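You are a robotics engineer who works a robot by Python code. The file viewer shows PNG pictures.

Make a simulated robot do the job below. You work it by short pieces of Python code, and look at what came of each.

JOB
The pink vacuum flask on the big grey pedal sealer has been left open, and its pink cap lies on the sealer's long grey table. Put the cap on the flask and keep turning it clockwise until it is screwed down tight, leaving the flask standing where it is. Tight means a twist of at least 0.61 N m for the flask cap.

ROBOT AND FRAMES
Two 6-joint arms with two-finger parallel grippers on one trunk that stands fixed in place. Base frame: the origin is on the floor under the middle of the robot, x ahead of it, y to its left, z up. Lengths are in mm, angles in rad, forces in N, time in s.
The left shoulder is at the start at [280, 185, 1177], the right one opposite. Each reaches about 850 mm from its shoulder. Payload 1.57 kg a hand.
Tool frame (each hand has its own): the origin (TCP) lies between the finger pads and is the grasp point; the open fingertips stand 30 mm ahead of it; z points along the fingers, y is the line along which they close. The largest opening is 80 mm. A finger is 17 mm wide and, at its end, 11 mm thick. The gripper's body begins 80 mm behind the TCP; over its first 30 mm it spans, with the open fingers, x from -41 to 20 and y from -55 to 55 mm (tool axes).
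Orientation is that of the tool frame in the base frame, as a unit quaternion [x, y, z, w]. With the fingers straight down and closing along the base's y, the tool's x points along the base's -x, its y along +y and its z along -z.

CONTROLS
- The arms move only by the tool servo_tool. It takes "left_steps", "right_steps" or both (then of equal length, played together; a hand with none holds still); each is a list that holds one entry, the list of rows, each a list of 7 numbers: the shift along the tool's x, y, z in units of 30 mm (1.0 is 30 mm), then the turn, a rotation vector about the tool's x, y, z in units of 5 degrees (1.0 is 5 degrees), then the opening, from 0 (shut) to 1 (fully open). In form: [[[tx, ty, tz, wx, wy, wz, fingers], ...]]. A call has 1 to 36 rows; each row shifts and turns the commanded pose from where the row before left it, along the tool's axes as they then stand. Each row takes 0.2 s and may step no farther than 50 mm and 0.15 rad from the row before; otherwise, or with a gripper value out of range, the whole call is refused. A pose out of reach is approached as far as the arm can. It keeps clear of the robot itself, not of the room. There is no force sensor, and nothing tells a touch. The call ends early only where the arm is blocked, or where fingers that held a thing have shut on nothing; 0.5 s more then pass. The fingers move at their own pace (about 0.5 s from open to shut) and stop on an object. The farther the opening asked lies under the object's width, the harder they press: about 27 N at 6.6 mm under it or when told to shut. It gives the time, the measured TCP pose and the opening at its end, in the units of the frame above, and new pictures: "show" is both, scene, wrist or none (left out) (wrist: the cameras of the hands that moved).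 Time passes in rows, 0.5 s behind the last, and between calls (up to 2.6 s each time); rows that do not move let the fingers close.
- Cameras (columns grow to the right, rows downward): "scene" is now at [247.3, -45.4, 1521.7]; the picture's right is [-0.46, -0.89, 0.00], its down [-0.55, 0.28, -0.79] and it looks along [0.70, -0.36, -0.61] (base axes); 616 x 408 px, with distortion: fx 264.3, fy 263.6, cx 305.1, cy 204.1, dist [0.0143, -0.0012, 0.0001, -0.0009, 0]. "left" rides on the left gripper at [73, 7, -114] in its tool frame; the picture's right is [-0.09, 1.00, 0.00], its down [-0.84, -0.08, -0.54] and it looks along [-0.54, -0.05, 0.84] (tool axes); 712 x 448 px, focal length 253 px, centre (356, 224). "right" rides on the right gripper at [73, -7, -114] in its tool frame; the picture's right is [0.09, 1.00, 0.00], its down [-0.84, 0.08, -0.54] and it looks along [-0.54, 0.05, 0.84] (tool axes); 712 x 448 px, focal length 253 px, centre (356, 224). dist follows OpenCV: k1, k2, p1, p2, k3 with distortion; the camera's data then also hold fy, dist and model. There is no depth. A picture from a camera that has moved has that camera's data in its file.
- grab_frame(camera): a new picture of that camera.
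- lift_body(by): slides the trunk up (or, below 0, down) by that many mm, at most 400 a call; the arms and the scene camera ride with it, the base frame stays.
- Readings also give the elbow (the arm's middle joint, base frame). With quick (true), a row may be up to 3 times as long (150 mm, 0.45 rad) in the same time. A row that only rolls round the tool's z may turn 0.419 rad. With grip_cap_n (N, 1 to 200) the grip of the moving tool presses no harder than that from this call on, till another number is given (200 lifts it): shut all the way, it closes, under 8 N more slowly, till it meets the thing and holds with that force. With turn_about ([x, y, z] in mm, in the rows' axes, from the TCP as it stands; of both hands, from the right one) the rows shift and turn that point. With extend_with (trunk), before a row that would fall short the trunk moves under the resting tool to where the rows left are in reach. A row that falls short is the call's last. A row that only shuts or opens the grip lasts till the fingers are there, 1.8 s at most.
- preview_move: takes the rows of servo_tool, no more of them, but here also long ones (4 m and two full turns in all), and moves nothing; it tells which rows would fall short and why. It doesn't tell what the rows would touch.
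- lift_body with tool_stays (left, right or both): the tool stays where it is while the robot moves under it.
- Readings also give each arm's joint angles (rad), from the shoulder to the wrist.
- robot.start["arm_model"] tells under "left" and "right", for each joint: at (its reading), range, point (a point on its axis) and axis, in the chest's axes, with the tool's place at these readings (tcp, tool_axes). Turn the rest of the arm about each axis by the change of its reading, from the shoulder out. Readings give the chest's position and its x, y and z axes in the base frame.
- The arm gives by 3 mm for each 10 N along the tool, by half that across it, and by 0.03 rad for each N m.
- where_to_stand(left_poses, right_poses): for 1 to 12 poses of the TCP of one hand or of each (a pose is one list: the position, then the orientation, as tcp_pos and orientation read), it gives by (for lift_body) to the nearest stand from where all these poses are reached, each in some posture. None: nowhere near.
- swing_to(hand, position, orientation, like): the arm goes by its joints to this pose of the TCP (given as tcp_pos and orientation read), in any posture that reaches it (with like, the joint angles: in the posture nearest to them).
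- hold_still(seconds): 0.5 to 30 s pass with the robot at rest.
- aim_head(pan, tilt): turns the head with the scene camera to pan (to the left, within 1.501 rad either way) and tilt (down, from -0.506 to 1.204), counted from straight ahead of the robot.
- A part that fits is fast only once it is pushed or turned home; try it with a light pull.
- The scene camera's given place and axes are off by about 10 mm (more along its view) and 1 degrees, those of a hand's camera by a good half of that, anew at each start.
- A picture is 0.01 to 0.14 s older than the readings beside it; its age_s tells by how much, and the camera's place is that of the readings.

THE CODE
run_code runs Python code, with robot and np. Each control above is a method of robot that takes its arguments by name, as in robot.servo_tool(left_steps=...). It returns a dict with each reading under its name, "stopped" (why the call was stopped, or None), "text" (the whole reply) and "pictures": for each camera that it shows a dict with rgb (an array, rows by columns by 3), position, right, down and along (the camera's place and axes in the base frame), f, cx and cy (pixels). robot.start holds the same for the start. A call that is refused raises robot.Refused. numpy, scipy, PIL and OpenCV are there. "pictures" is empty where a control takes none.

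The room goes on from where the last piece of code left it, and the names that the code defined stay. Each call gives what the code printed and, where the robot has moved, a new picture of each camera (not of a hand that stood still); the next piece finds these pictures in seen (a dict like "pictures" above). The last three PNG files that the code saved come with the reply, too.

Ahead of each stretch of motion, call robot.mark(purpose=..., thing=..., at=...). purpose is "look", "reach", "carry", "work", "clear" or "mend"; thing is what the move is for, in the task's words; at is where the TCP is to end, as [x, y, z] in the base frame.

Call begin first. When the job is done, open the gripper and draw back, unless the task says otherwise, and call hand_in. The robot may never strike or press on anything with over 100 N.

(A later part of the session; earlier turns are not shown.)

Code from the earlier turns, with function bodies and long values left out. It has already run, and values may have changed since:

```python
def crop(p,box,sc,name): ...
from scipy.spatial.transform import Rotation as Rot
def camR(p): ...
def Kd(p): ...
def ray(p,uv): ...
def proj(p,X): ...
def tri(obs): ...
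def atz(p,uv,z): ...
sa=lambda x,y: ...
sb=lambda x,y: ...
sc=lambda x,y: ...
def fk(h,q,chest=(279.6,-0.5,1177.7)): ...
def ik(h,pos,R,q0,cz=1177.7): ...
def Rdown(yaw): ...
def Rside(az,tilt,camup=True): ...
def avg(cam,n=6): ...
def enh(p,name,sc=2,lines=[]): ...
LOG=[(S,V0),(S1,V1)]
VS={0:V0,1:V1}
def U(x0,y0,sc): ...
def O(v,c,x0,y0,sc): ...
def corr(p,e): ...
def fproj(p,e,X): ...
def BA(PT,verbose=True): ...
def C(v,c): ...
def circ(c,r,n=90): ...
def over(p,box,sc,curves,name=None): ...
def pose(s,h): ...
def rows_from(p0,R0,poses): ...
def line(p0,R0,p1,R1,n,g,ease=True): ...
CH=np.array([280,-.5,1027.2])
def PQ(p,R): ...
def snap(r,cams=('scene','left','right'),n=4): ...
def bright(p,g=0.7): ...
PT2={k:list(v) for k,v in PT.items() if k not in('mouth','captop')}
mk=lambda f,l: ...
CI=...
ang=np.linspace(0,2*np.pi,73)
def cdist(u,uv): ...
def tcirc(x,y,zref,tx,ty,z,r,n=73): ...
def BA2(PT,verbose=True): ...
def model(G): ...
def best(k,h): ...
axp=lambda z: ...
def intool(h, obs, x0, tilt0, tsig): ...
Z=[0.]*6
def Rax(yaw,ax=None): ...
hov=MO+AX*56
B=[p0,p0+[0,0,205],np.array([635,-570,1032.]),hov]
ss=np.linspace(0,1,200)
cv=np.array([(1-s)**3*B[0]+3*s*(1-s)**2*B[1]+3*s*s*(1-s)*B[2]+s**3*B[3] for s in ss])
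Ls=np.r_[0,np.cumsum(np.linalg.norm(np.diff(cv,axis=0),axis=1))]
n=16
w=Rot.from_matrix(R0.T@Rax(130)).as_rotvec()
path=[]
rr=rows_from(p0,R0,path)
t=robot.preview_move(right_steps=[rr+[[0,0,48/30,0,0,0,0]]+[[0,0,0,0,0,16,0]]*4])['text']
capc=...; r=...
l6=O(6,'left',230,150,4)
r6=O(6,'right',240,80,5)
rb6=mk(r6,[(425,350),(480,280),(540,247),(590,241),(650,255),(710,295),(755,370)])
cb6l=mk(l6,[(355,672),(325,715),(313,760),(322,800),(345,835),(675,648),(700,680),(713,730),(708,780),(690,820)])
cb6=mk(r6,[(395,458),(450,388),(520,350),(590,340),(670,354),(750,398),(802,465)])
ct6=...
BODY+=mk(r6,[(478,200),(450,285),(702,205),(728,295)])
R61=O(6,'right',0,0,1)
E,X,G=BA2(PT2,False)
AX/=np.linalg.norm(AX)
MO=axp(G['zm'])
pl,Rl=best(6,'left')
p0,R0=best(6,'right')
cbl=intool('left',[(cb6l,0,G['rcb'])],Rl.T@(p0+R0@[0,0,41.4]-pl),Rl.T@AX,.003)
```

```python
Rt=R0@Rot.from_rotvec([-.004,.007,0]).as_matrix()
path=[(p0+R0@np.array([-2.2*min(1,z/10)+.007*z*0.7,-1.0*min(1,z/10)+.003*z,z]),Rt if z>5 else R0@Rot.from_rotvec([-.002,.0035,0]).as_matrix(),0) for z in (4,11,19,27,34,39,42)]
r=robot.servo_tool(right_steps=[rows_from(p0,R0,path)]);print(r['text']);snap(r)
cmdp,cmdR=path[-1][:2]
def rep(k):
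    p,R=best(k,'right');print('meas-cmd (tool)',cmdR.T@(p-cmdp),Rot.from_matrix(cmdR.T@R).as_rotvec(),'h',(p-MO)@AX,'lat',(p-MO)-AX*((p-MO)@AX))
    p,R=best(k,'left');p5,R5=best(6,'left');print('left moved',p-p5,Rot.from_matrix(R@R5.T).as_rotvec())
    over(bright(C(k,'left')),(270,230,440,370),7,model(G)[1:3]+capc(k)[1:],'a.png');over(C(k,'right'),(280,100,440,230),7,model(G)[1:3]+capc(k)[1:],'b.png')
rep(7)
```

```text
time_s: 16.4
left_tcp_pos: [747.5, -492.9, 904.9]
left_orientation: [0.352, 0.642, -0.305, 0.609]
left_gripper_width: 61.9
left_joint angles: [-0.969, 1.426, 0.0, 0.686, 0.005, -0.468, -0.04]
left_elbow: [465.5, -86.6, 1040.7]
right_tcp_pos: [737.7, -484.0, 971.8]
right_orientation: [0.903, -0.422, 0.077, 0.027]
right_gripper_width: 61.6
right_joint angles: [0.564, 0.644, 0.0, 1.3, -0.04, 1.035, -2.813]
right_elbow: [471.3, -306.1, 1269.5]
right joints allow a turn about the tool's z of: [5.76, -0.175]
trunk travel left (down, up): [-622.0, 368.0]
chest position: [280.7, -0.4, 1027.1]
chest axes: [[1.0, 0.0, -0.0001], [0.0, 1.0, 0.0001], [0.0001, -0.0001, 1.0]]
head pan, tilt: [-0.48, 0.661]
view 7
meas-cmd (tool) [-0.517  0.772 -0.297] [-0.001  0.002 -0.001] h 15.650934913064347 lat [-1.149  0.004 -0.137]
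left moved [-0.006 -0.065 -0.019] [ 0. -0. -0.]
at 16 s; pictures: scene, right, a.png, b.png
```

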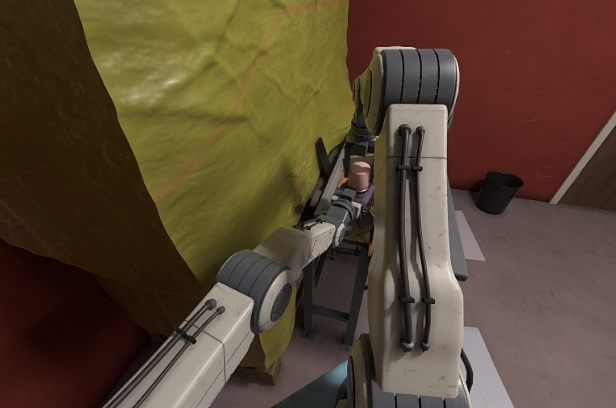

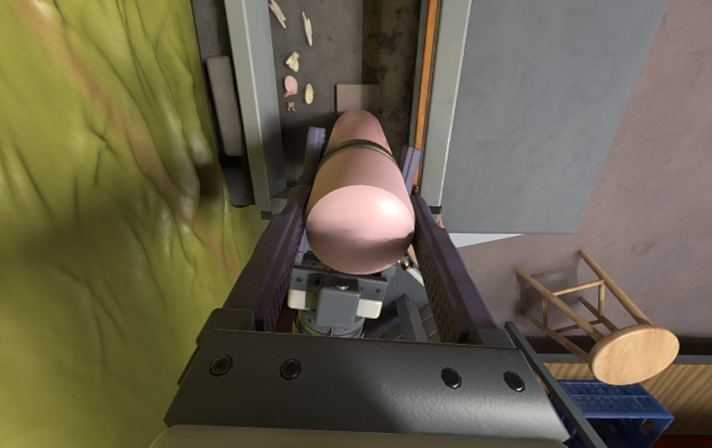

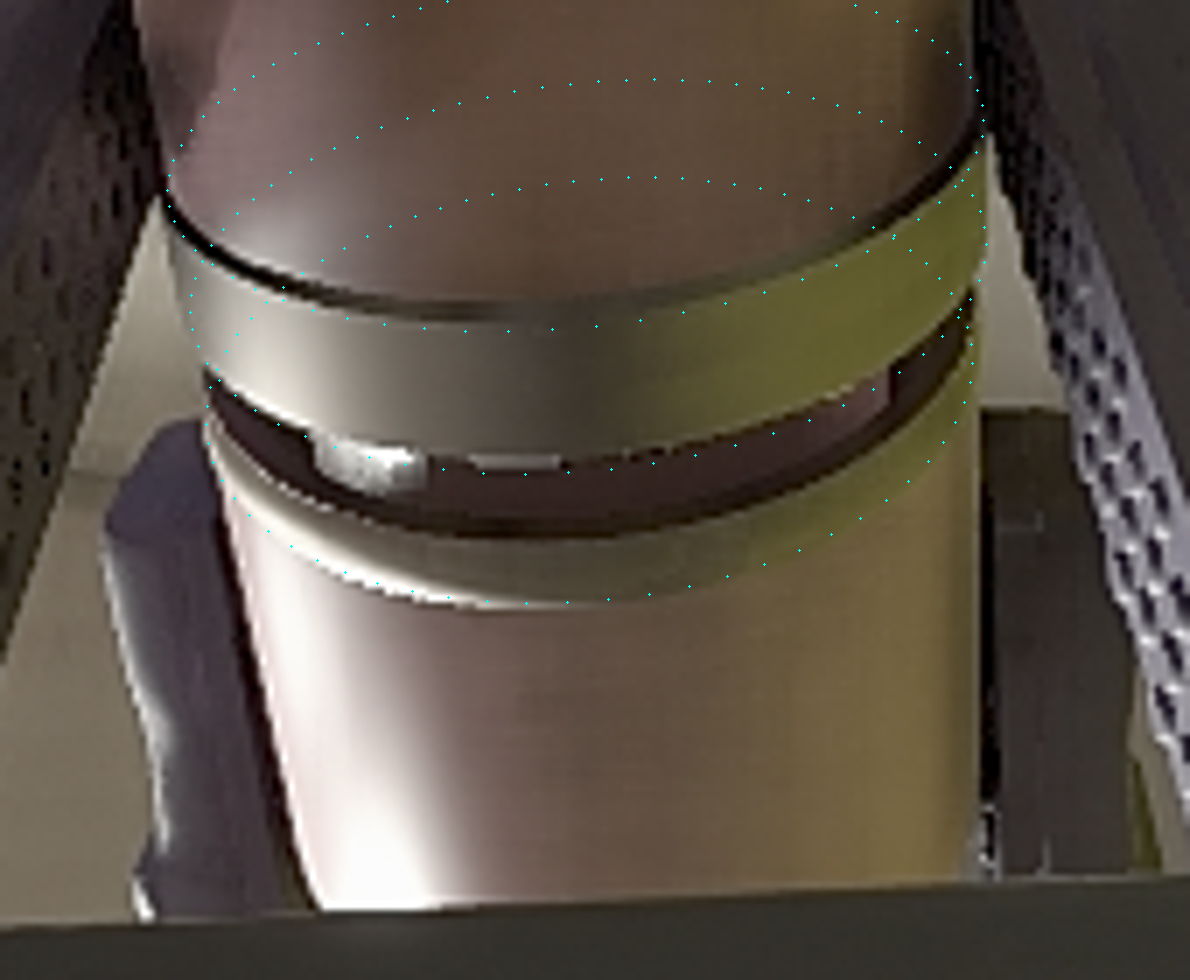

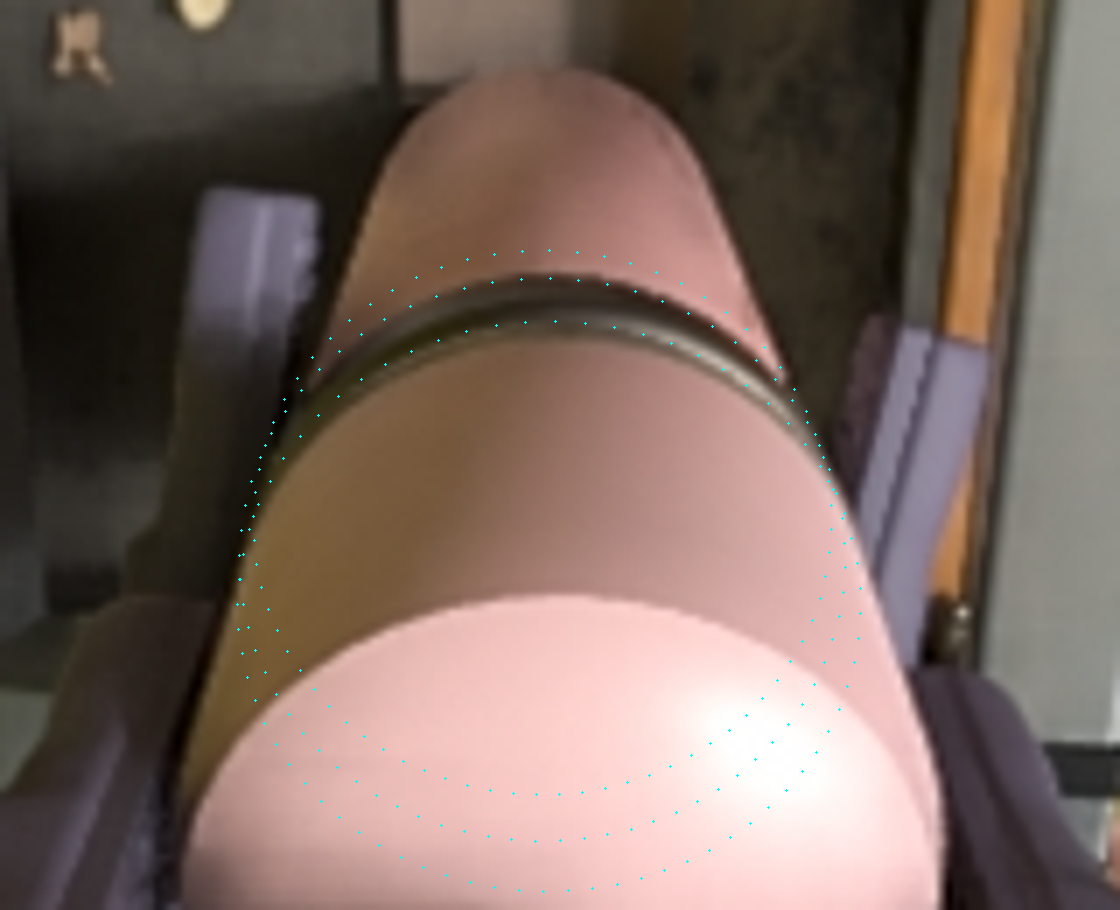

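```python
def go(rows,**kw):
    global cmdp,cmdR,r
    for w in rows:
        cmdp=cmdp+cmdR@(np.array(w[:3])*30);cmdR=cmdR@Rot.from_rotvec(np.radians(5)*np.array(w[3:6])).as_matrix()
    r=robot.servo_tool(right_steps=[[[float(a) for a in w] for w in rows]],**kw);print(r['text']);snap(r);rep(len(LOG)-1)
go([[.4/30,-.4/30,4/30,0,0,0,0],[0,0,3/30,0,0,0,0],[0,0,1.5/30,0,0,0,0]])
```

```text
time_s: 17.2
left_tcp_pos: [747.7, -492.8, 904.9]
left_orientation: [0.352, 0.643, -0.306, 0.608]
left_gripper_width: 61.9
left_joint angles: [-0.967, 1.429, 0.0, 0.679, 0.003, -0.463, -0.037]
left_elbow: [468.8, -90.1, 1037.9]
right_tcp_pos: [737.8, -484.7, 970.4]
right_orientation: [0.903, -0.422, 0.076, 0.026]
right_gripper_width: 61.6
right_joint angles: [0.564, 0.651, 0.0, 1.297, -0.038, 1.035, -2.813]
right_elbow: [472.1, -305.0, 1266.6]
right joints allow a turn about the tool's z of: [5.76, -0.175]
trunk travel left (down, up): [-622.0, 368.0]
chest position: [280.2, -0.6, 1026.8]
chest axes: [[1.0, 0.0, 0.0004], [0.0, 1.0, -0.0002], [-0.0004, 0.0002, 1.0]]
head pan, tilt: [-0.48, 0.661]
view 8
meas-cmd (tool) [-0.757  0.862 -7.912] [ 0.    -0.    -0.001] h 14.76550014344538 lat [-0.811  0.084 -0.106]
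left moved [ 0.164 -0.021 -0.042] [ 0.     0.003 -0.   ]
at 17 s; pictures: scene, a.png, b.png
```

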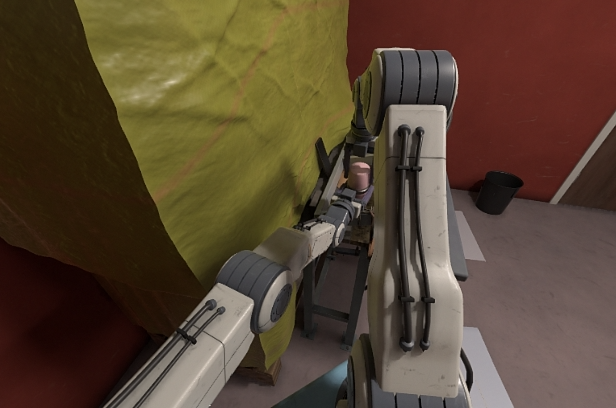

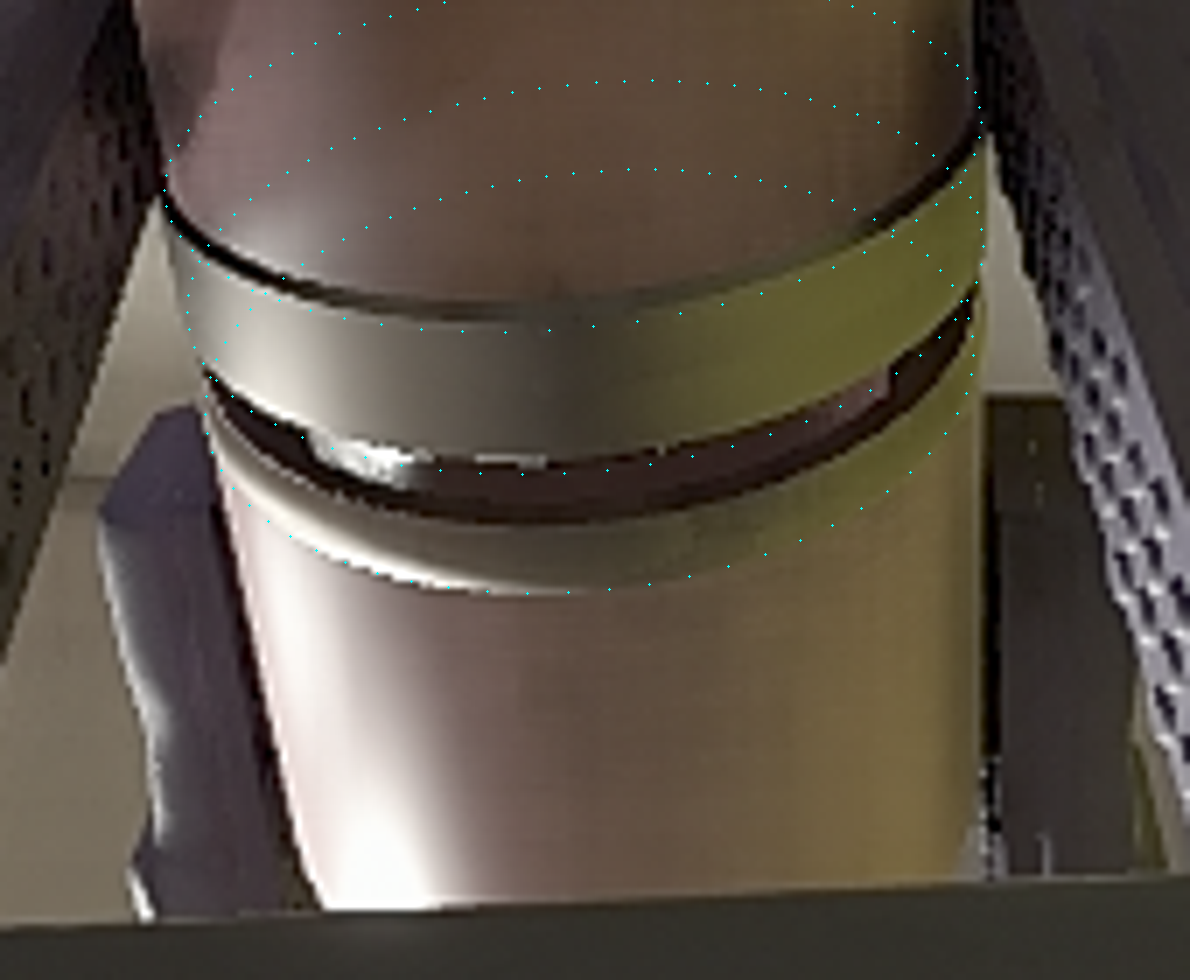

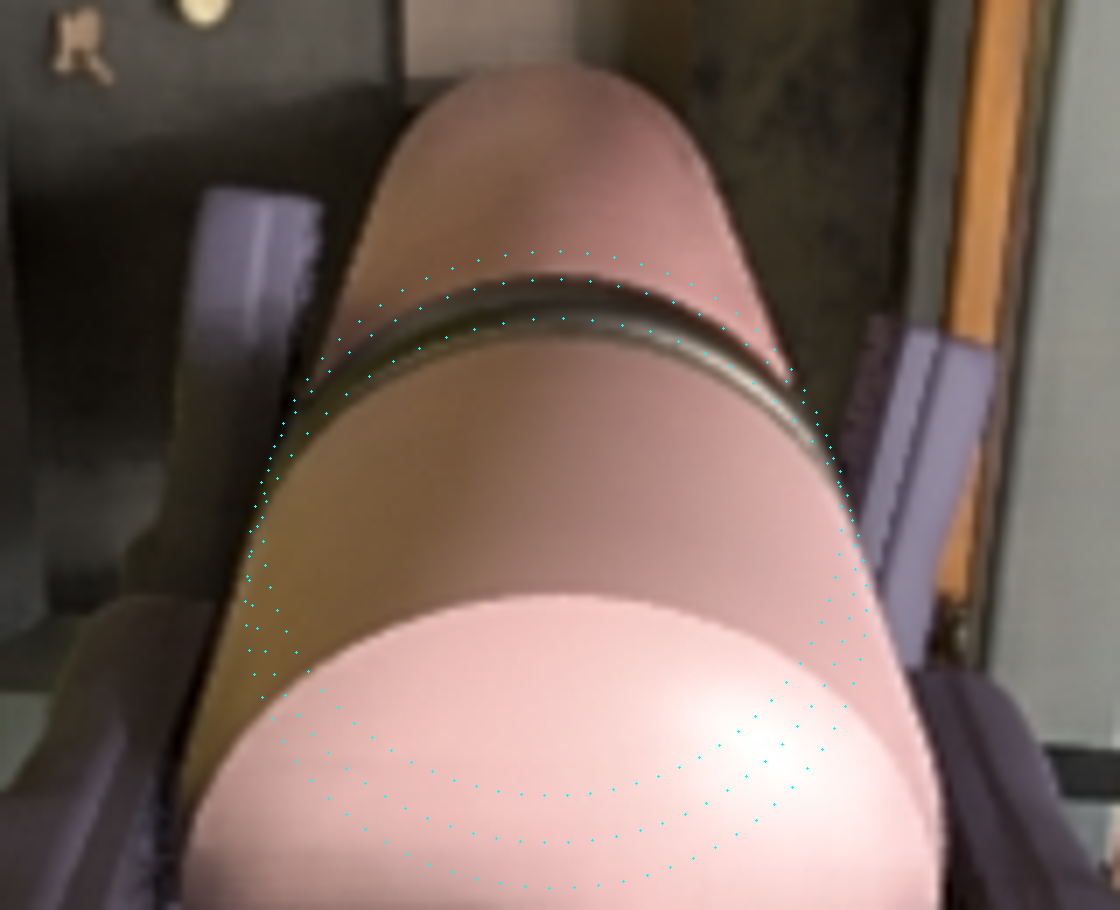

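```python
robot.mark(purpose="work",thing="pink cap",at=[*map(float,MO+AX*8)])
go([[0,0,-1.5/30,0,0,1.2,0],[0,0,-1/30,0,0,1.6,0]]+[[0,0,0,0,0,3,0]]*6+[[0,0,0,0,0,1.2,0]])
```

```text
time_s: 19.7
left_tcp_pos: [747.0, -492.6, 904.9]
left_orientation: [0.353, 0.641, -0.306, 0.61]
left_gripper_width: 61.9
left_joint angles: [-0.967, 1.426, 0.0, 0.688, -0.002, -0.473, -0.037]
left_elbow: [466.1, -88.5, 1038.8]
right_tcp_pos: [739.6, -484.0, 969.2]
right_orientation: [-0.175, 0.981, -0.066, 0.045]
right_gripper_width: 61.6
right_joint angles: [0.56, 0.656, 0.0, 1.288, -0.045, 1.042, -0.895]
right_elbow: [472.2, -308.1, 1265.0]
right joints allow a turn about the tool's z of: [3.84, -2.094]
trunk travel left (down, up): [-622.0, 368.0]
chest position: [280.4, -0.7, 1026.5]
chest axes: [[1.0, 0.0, 0.0002], [0.0, 1.0, -0.0001], [-0.0002, 0.0001, 1.0]]
head pan, tilt: [-0.48, 0.661]
view 9
meas-cmd (tool) [-0.646 -0.28  -3.718] [-0.001  0.006 -0.007] h 13.070602704717256 lat [1.024 0.032 0.118]
left moved [-0.563  0.388  0.444] [-0.    -0.004 -0.002]
at 20 s; pictures: scene, right, left, a.png, b.png
```

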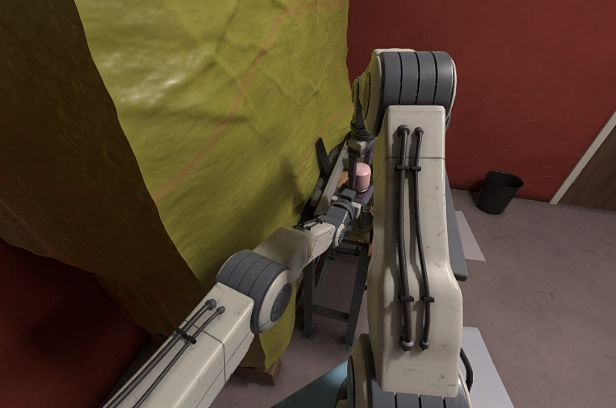

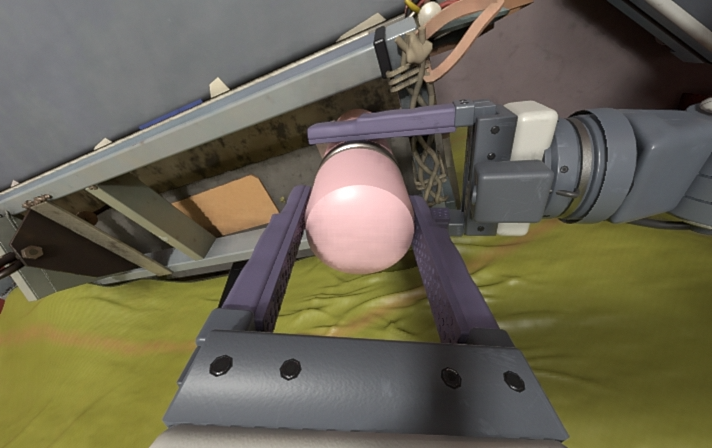

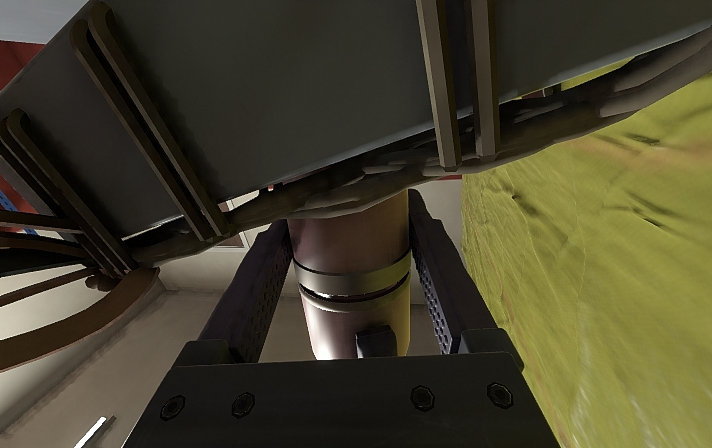

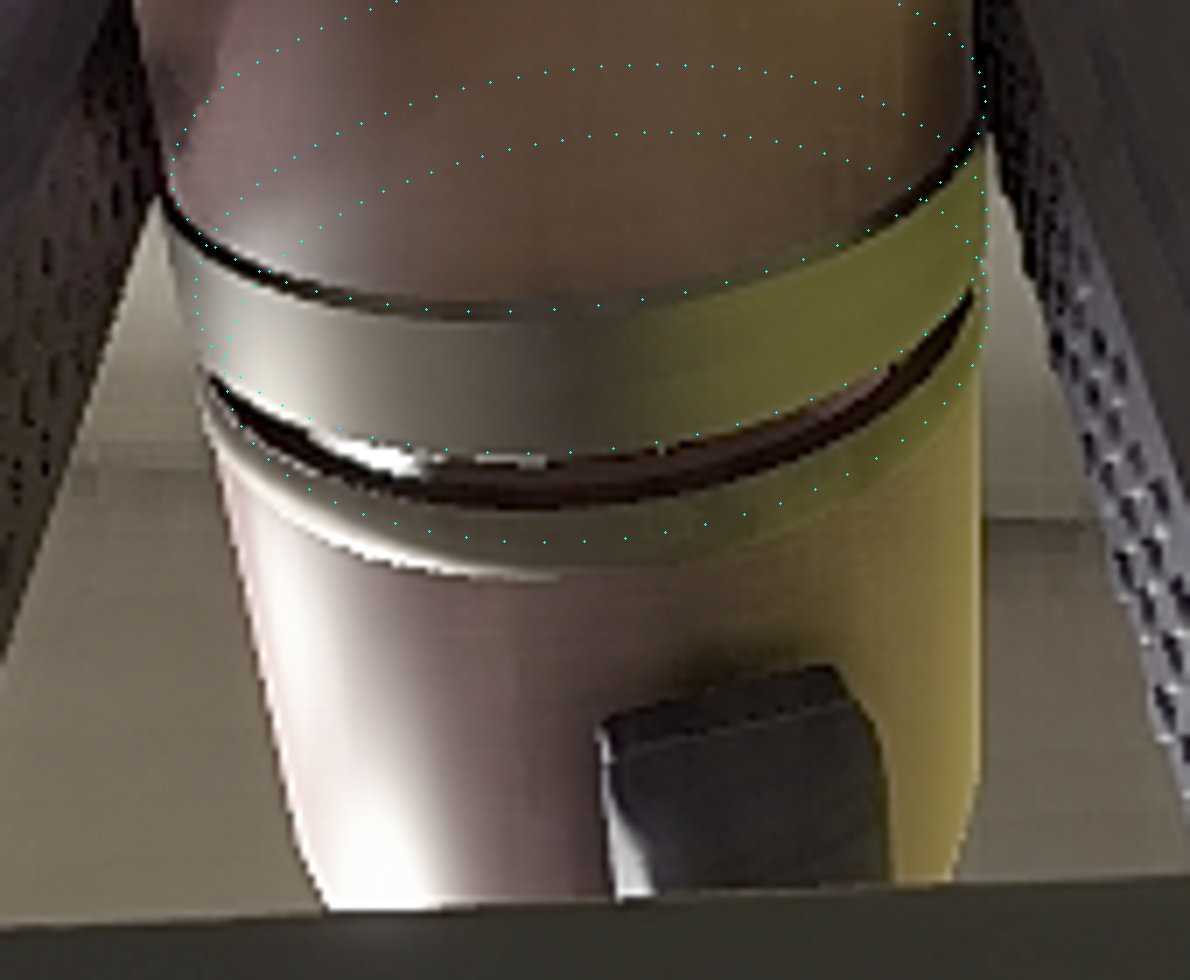

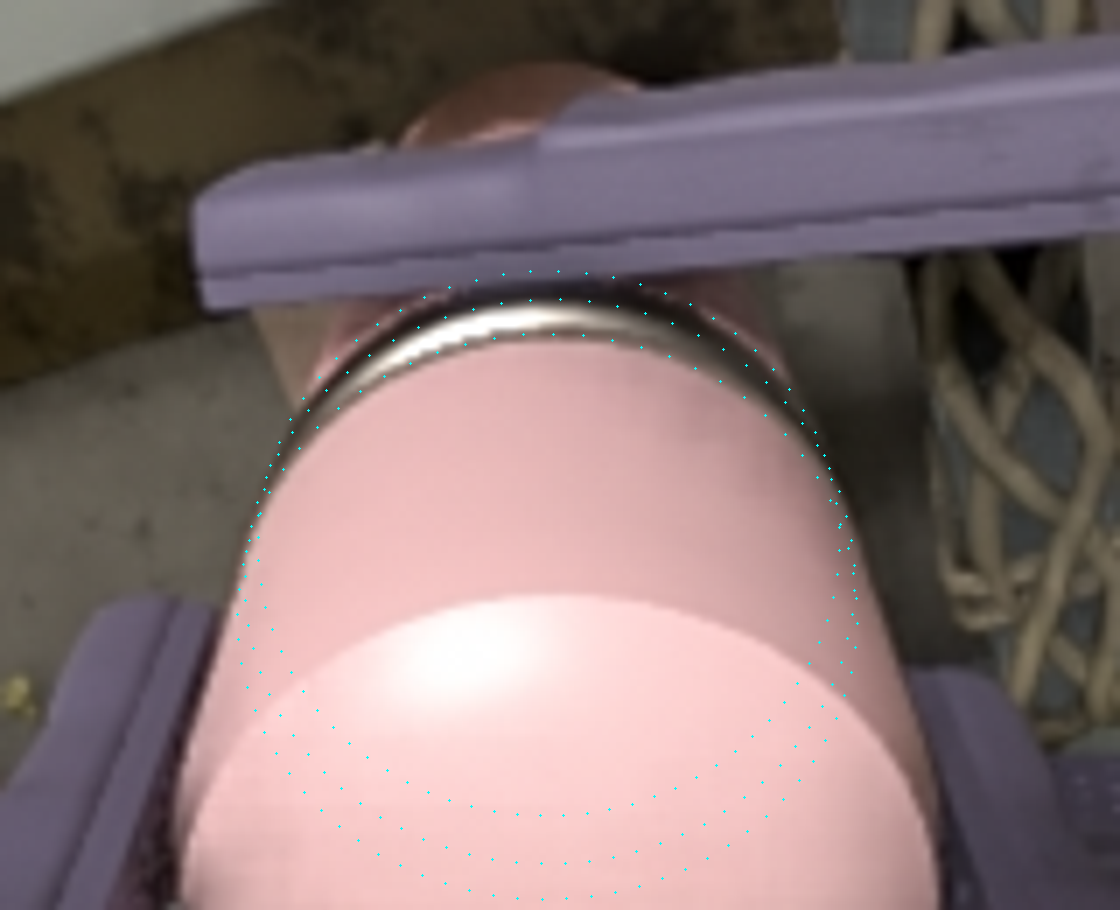

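```python
go([[0,0,.3/30,0,0,1.6,0]]+[[0,0,0,0,0,3.4,0]]*8+[[0,0,.3/30,0,0,1.2,0]])
def gap(k):
    im=VS[k]['left']['rgb'].astype(float);out=[]
    g=im[280:318,352:364,1].mean(1)
    return g
for k in range(7,len(LOG)):print(k,gap(k).round().astype(int))
```

```text
time_s: 22.3
left_tcp_pos: [746.8, -491.0, 903.1]
left_orientation: [0.35, 0.642, -0.308, 0.609]
left_gripper_width: 61.9
left_joint angles: [-0.965, 1.426, 0.0, 0.688, -0.007, -0.473, -0.024]
left_elbow: [470.7, -86.9, 1040.5]
right_tcp_pos: [738.9, -484.7, 968.0]
right_orientation: [0.903, 0.422, 0.028, 0.075]
right_gripper_width: 61.6
right_joint angles: [0.565, 0.658, 0.0, 1.292, -0.038, 1.038, 1.719]
right_elbow: [473.8, -308.6, 1263.7]
right joints allow a turn about the tool's z of: [1.222, -4.712]
trunk travel left (down, up): [-622.0, 368.0]
chest position: [280.6, -0.7, 1026.4]
chest axes: [[1.0, 0.0, 0.0001], [0.0, 1.0, -0.0001], [-0.0001, 0.0001, 1.0]]
head pan, tilt: [-0.48, 0.661]
view 10
meas-cmd (tool) [-0.91   0.508 -2.9  ] [ 0.003 -0.001 -0.003] h 11.649402747420512 lat [ 0.121 -0.943  0.125]
left moved [-0.146  1.341 -0.53 ] [-0.005  0.002 -0.001]
7 [32 32 32 31 32 32 32 32 32 32 32 32 31 32 28 16 16 16 16 16 15 15 15 13 12 11 18 36 34 35 35 37 38 38 39 39 50 45]
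8 [31 31 31 30 31 32 32 32 32 32 31 31 30 32 23 12 14 14 14 15 14 12 12 12 24 33 30 31 32 33 35 36 35 39 47 43 43 43]
9 [31 31 31 31 31 32 31 32 31 31 31 31 30 32 24  9 15 15 13  5  5  7 26 31 29 29 29 30 30 30 28 35 32 33 32 33 33 32]
10 [33 33 33 32 32 33 33 33 33 33 33 32 31 32 30 19  1  1  4 27 30 31 33 34 34 34 33 31 32 39 38 38 37 39 39 39 39 39]
at 22 s; pictures: scene, right, left, a.png, b.png
```

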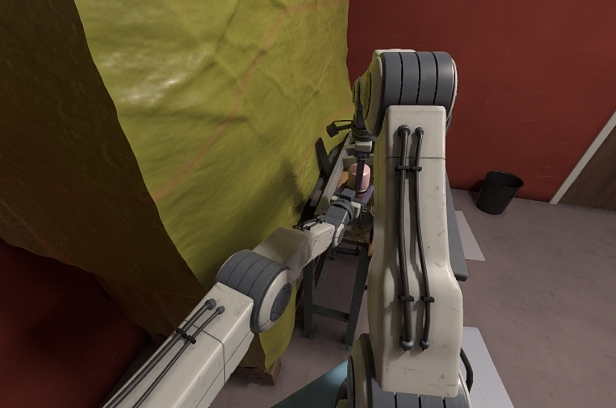

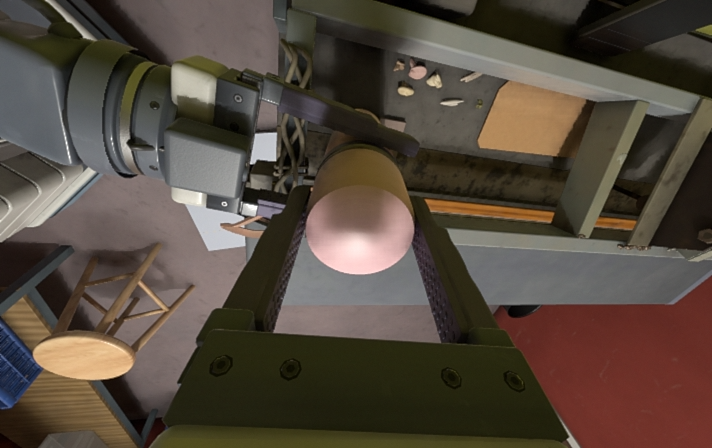

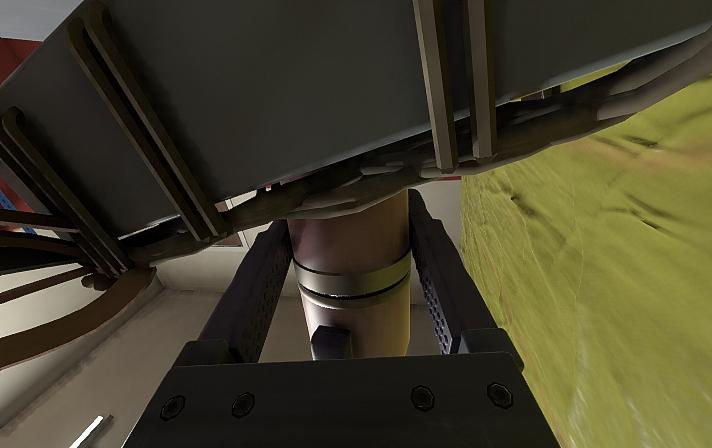

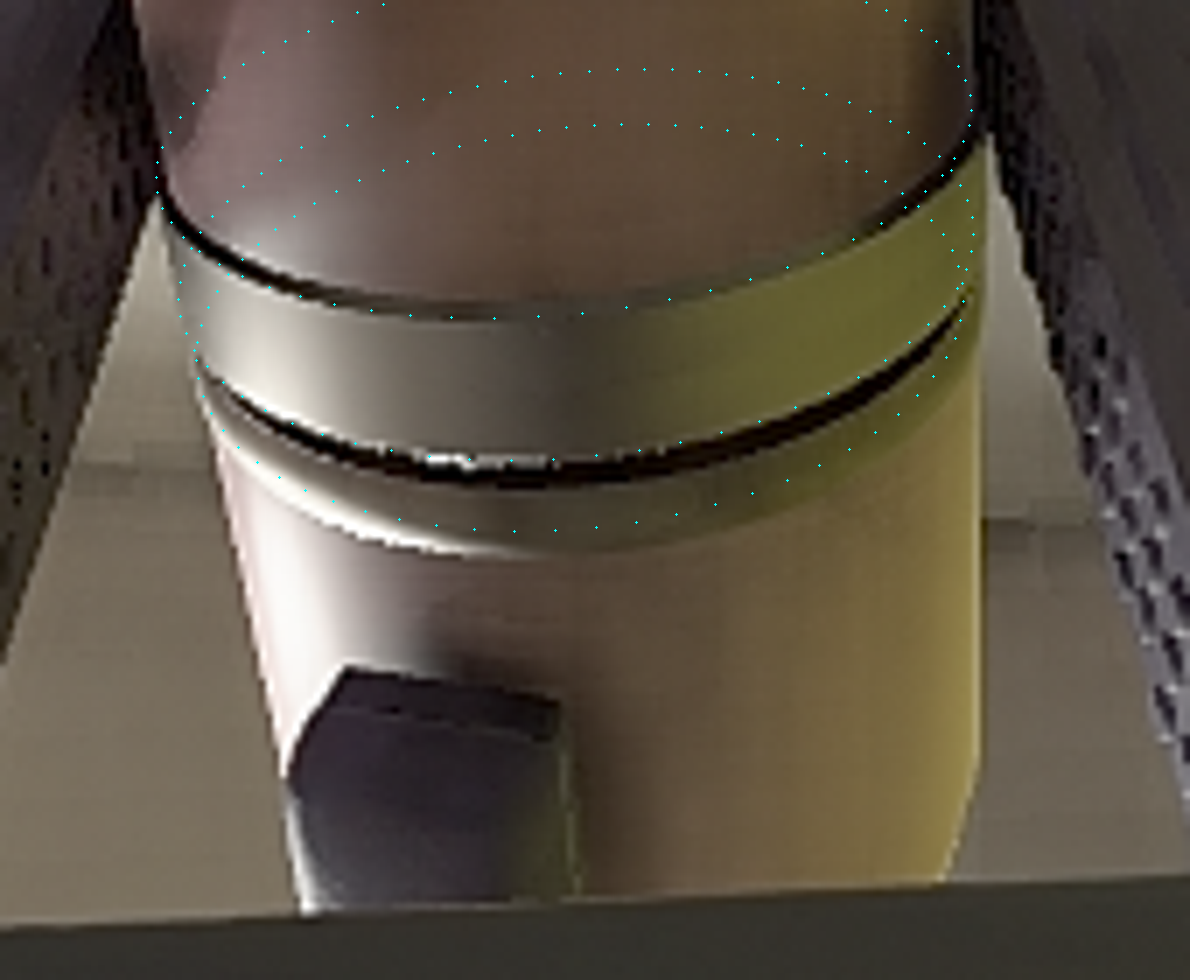

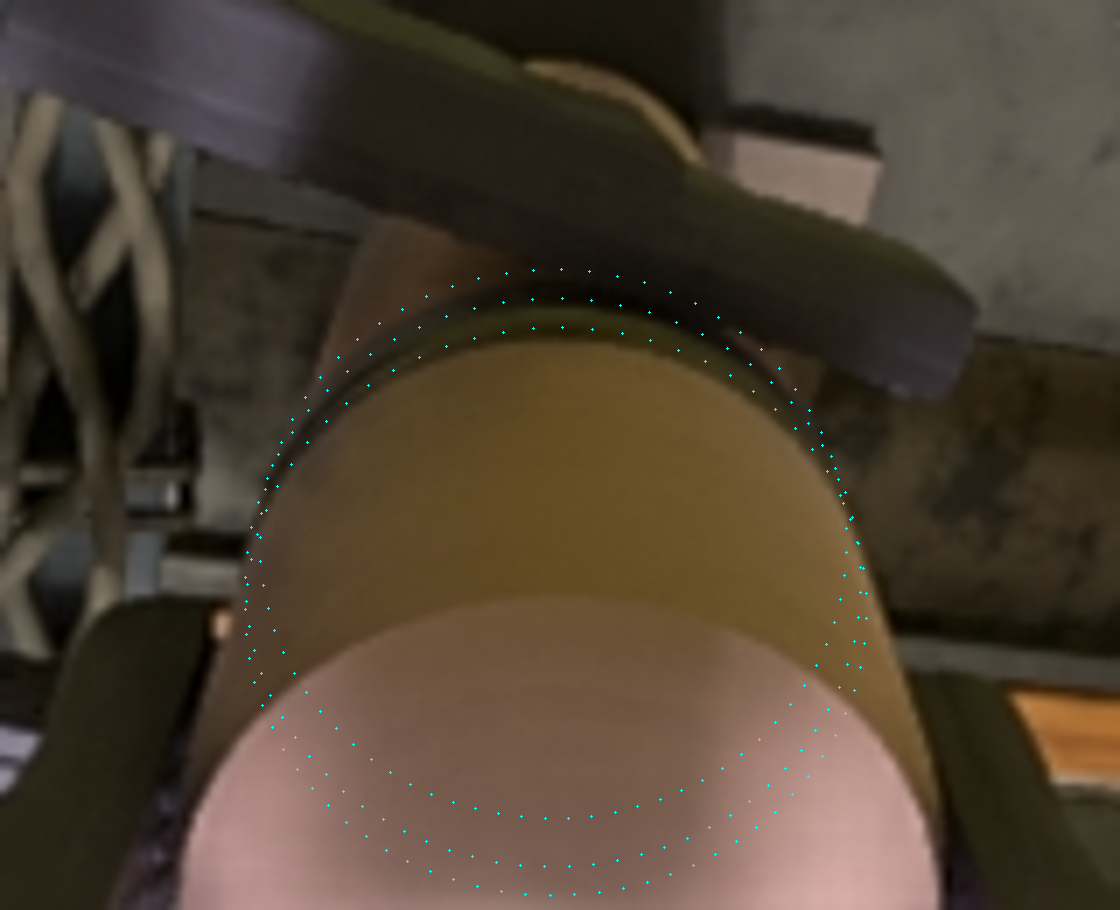

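```python
go([[0,0,0,0,0,2,0]]+[[0,0,0,0,0,3,0]]*3+[[0,0,0,0,0,1.6,0],[0,0,0,0,0,.8,0]])
for k in range(8,len(LOG)):print(k,gap(k).round().astype(int))
```

```text
time_s: 24.1
left_tcp_pos: [746.8, -491.3, 903.1]
left_orientation: [0.351, 0.641, -0.309, 0.609]
left_gripper_width: 61.9
left_joint angles: [-0.965, 1.428, 0.0, 0.686, -0.009, -0.475, -0.023]
left_elbow: [470.7, -86.9, 1040.5]
right_tcp_pos: [738.7, -483.7, 967.6]
right_orientation: [0.985, -0.149, 0.066, 0.048]
right_gripper_width: 61.6
right_joint angles: [0.564, 0.653, 0.0, 1.306, -0.042, 1.025, 2.897]
right_elbow: [470.7, -310.0, 1266.1]
right joints allow a turn about the tool's z of: [0.0, -5.76]
trunk travel left (down, up): [-622.0, 368.0]
chest position: [280.6, -0.8, 1026.4]
chest axes: [[1.0, 0.0, 0.0], [0.0, 1.0, 0.0], [0.0, 0.0, 1.0]]
head pan, tilt: [-0.48, 0.661]
view 11
meas-cmd (tool) [-1.351  0.026 -2.621] [-0.001  0.001  0.002] h 11.376092121028346 lat [-0.963  0.436 -0.166]
left moved [-0.148  1.001 -0.553] [-0.006  0.001 -0.003]
8 [31 31 31 30 31 32 32 32 32 32 31 31 30 32 23 12 14 14 14 15 14 12 12 12 24 33 30 31 32 33 35 36 35 39 47 43 43 43]
9 [31 31 31 31 31 32 31 32 31 31 31 31 30 32 24  9 15 15 13  5  5  7 26 31 29 29 29 30 30 30 28 35 32 33 32 33 33 32]
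10 [33 33 33 32 32 33 33 33 33 33 33 32 31 32 30 19  1  1  4 27 30 31 33 34 34 34 33 31 32 39 38 38 37 39 39 39 39 39]
11 [33 33 32 32 32 33 33 33 33 33 33 32 32 33 32 21  0 11 30 30 32 33 34 36 38 37 36 45 44 44 42 43 42 43 44 44 46 45]
at 24 s; pictures: scene, right, a.png, b.png
```

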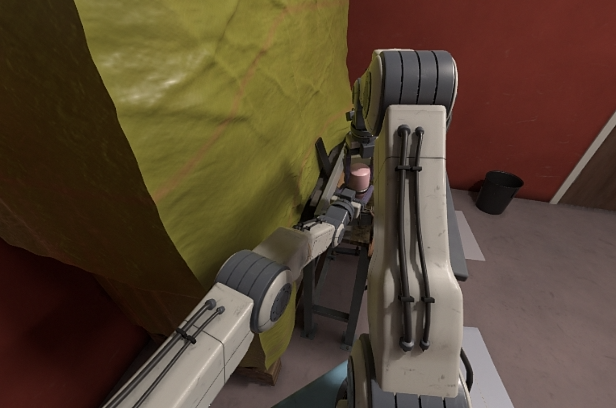

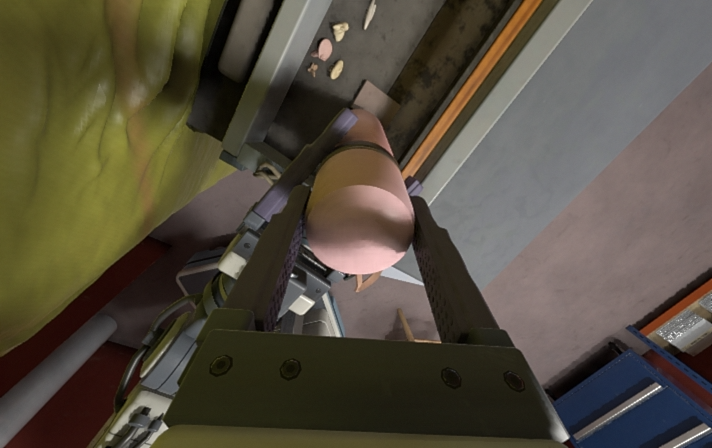

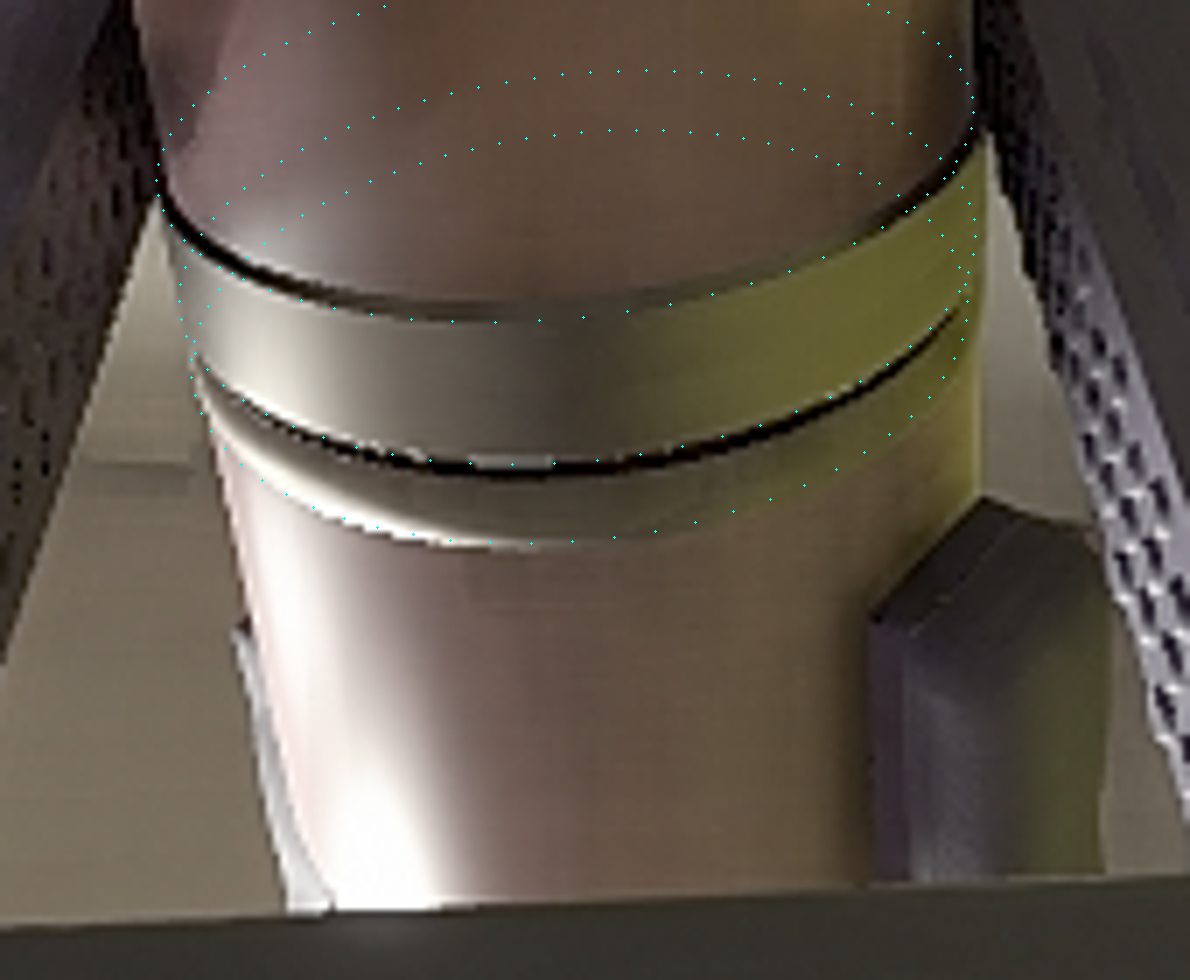

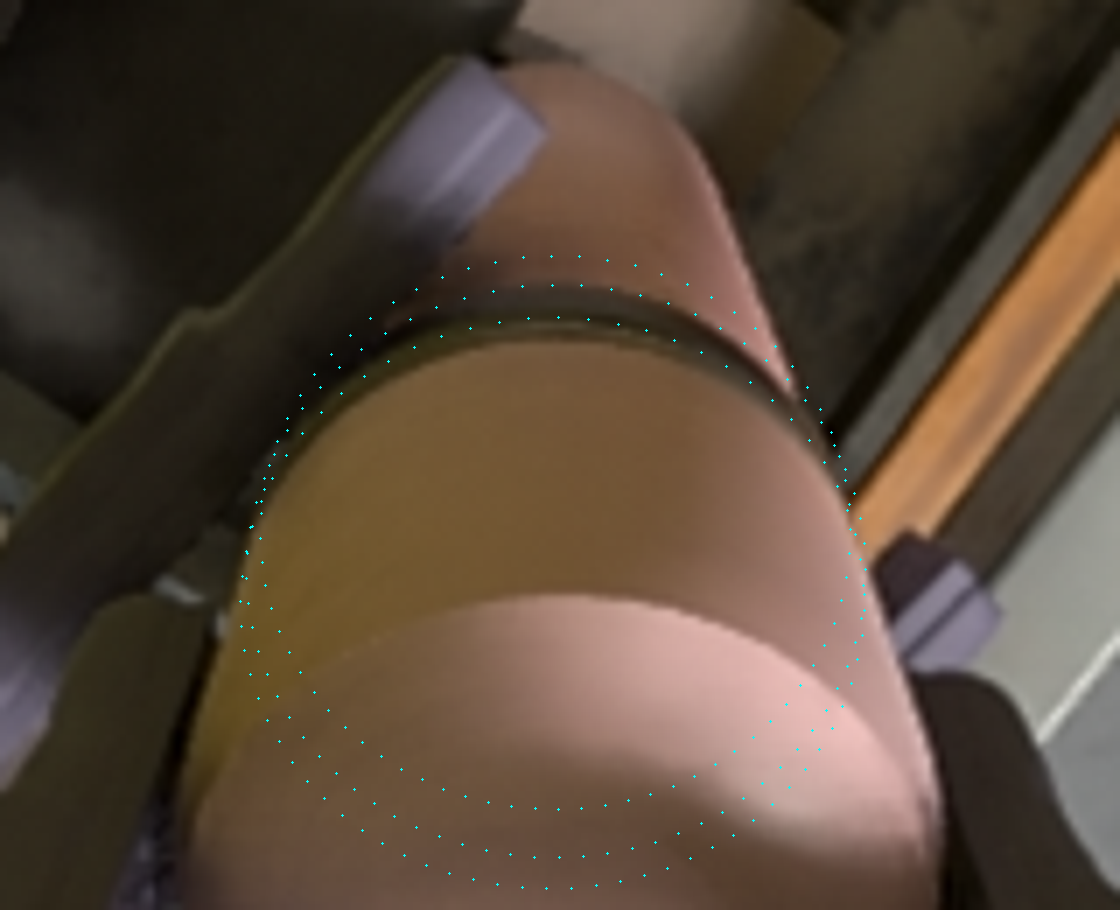

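```python
g_=.93
go([[0,0,-2/30,0,0,0,g_],[0,0,0,0,0,0,g_],[0,0,0,0,0,0,g_],[0,0,0,0,0,-2,g_]]+[[0,0,0,0,0,-4.4,g_]]*10+[[0,0,0,0,0,-2,g_],[0,0,0,0,0,0,.87],[0,0,0,0,0,0,.8],[0,0,0,0,0,0,0]])
for k in range(10,len(LOG)):print(k,gap(k).round().astype(int))
```

```text
time_s: 28.9
left_tcp_pos: [746.1, -492.5, 902.3]
left_orientation: [0.351, 0.64, -0.307, 0.61]
left_gripper_width: 61.9
left_joint angles: [-0.967, 1.426, 0.0, 0.688, 0.0, -0.478, -0.035]
left_elbow: [467.0, -87.5, 1039.8]
right_tcp_pos: [738.6, -485.5, 968.0]
right_orientation: [-0.363, 0.928, -0.076, 0.035]
right_gripper_width: 60.6
right_joint angles: [0.564, 0.651, 0.0, 1.306, -0.04, 1.023, -1.293]
right_elbow: [473.1, -308.6, 1266.9]
right joints allow a turn about the tool's z of: [4.189, -1.571]
trunk travel left (down, up): [-622.0, 368.0]
chest position: [280.7, -0.9, 1026.4]
chest axes: [[1.0, 0.0, -0.0001], [0.0, 1.0, 0.0001], [0.0001, -0.0001, 1.0]]
head pan, tilt: [-0.48, 0.661]
view 12
meas-cmd (tool) [ 0.763 -0.238 -0.403] [ 0.004 -0.     0.001] h 11.154045112088088 lat [-0.074 -0.615  0.064]
left moved [-0.973 -0.107 -0.898] [-0.005 -0.003 -0.002]
10 [33 33 33 32 32 33 33 33 33 33 33 32 31 32 30 19  1  1  4 27 30 31 33 34 34 34 33 31 32 39 38 38 37 39 39 39 39 39]
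11 [33 33 32 32 32 33 33 33 33 33 33 32 32 33 32 21  0 11 30 30 32 33 34 36 38 37 36 45 44 44 42 43 42 43 44 44 46 45]
12 [31 31 31 30 30 31 31 31 31 31 31 30 30 30 30 17  0  9 28 28 29 31 31 32 33 32 29 34 33 32 30 31 30 30 31 31 29 30]
at 29 s; pictures: scene, right, left, a.png, b.png
```

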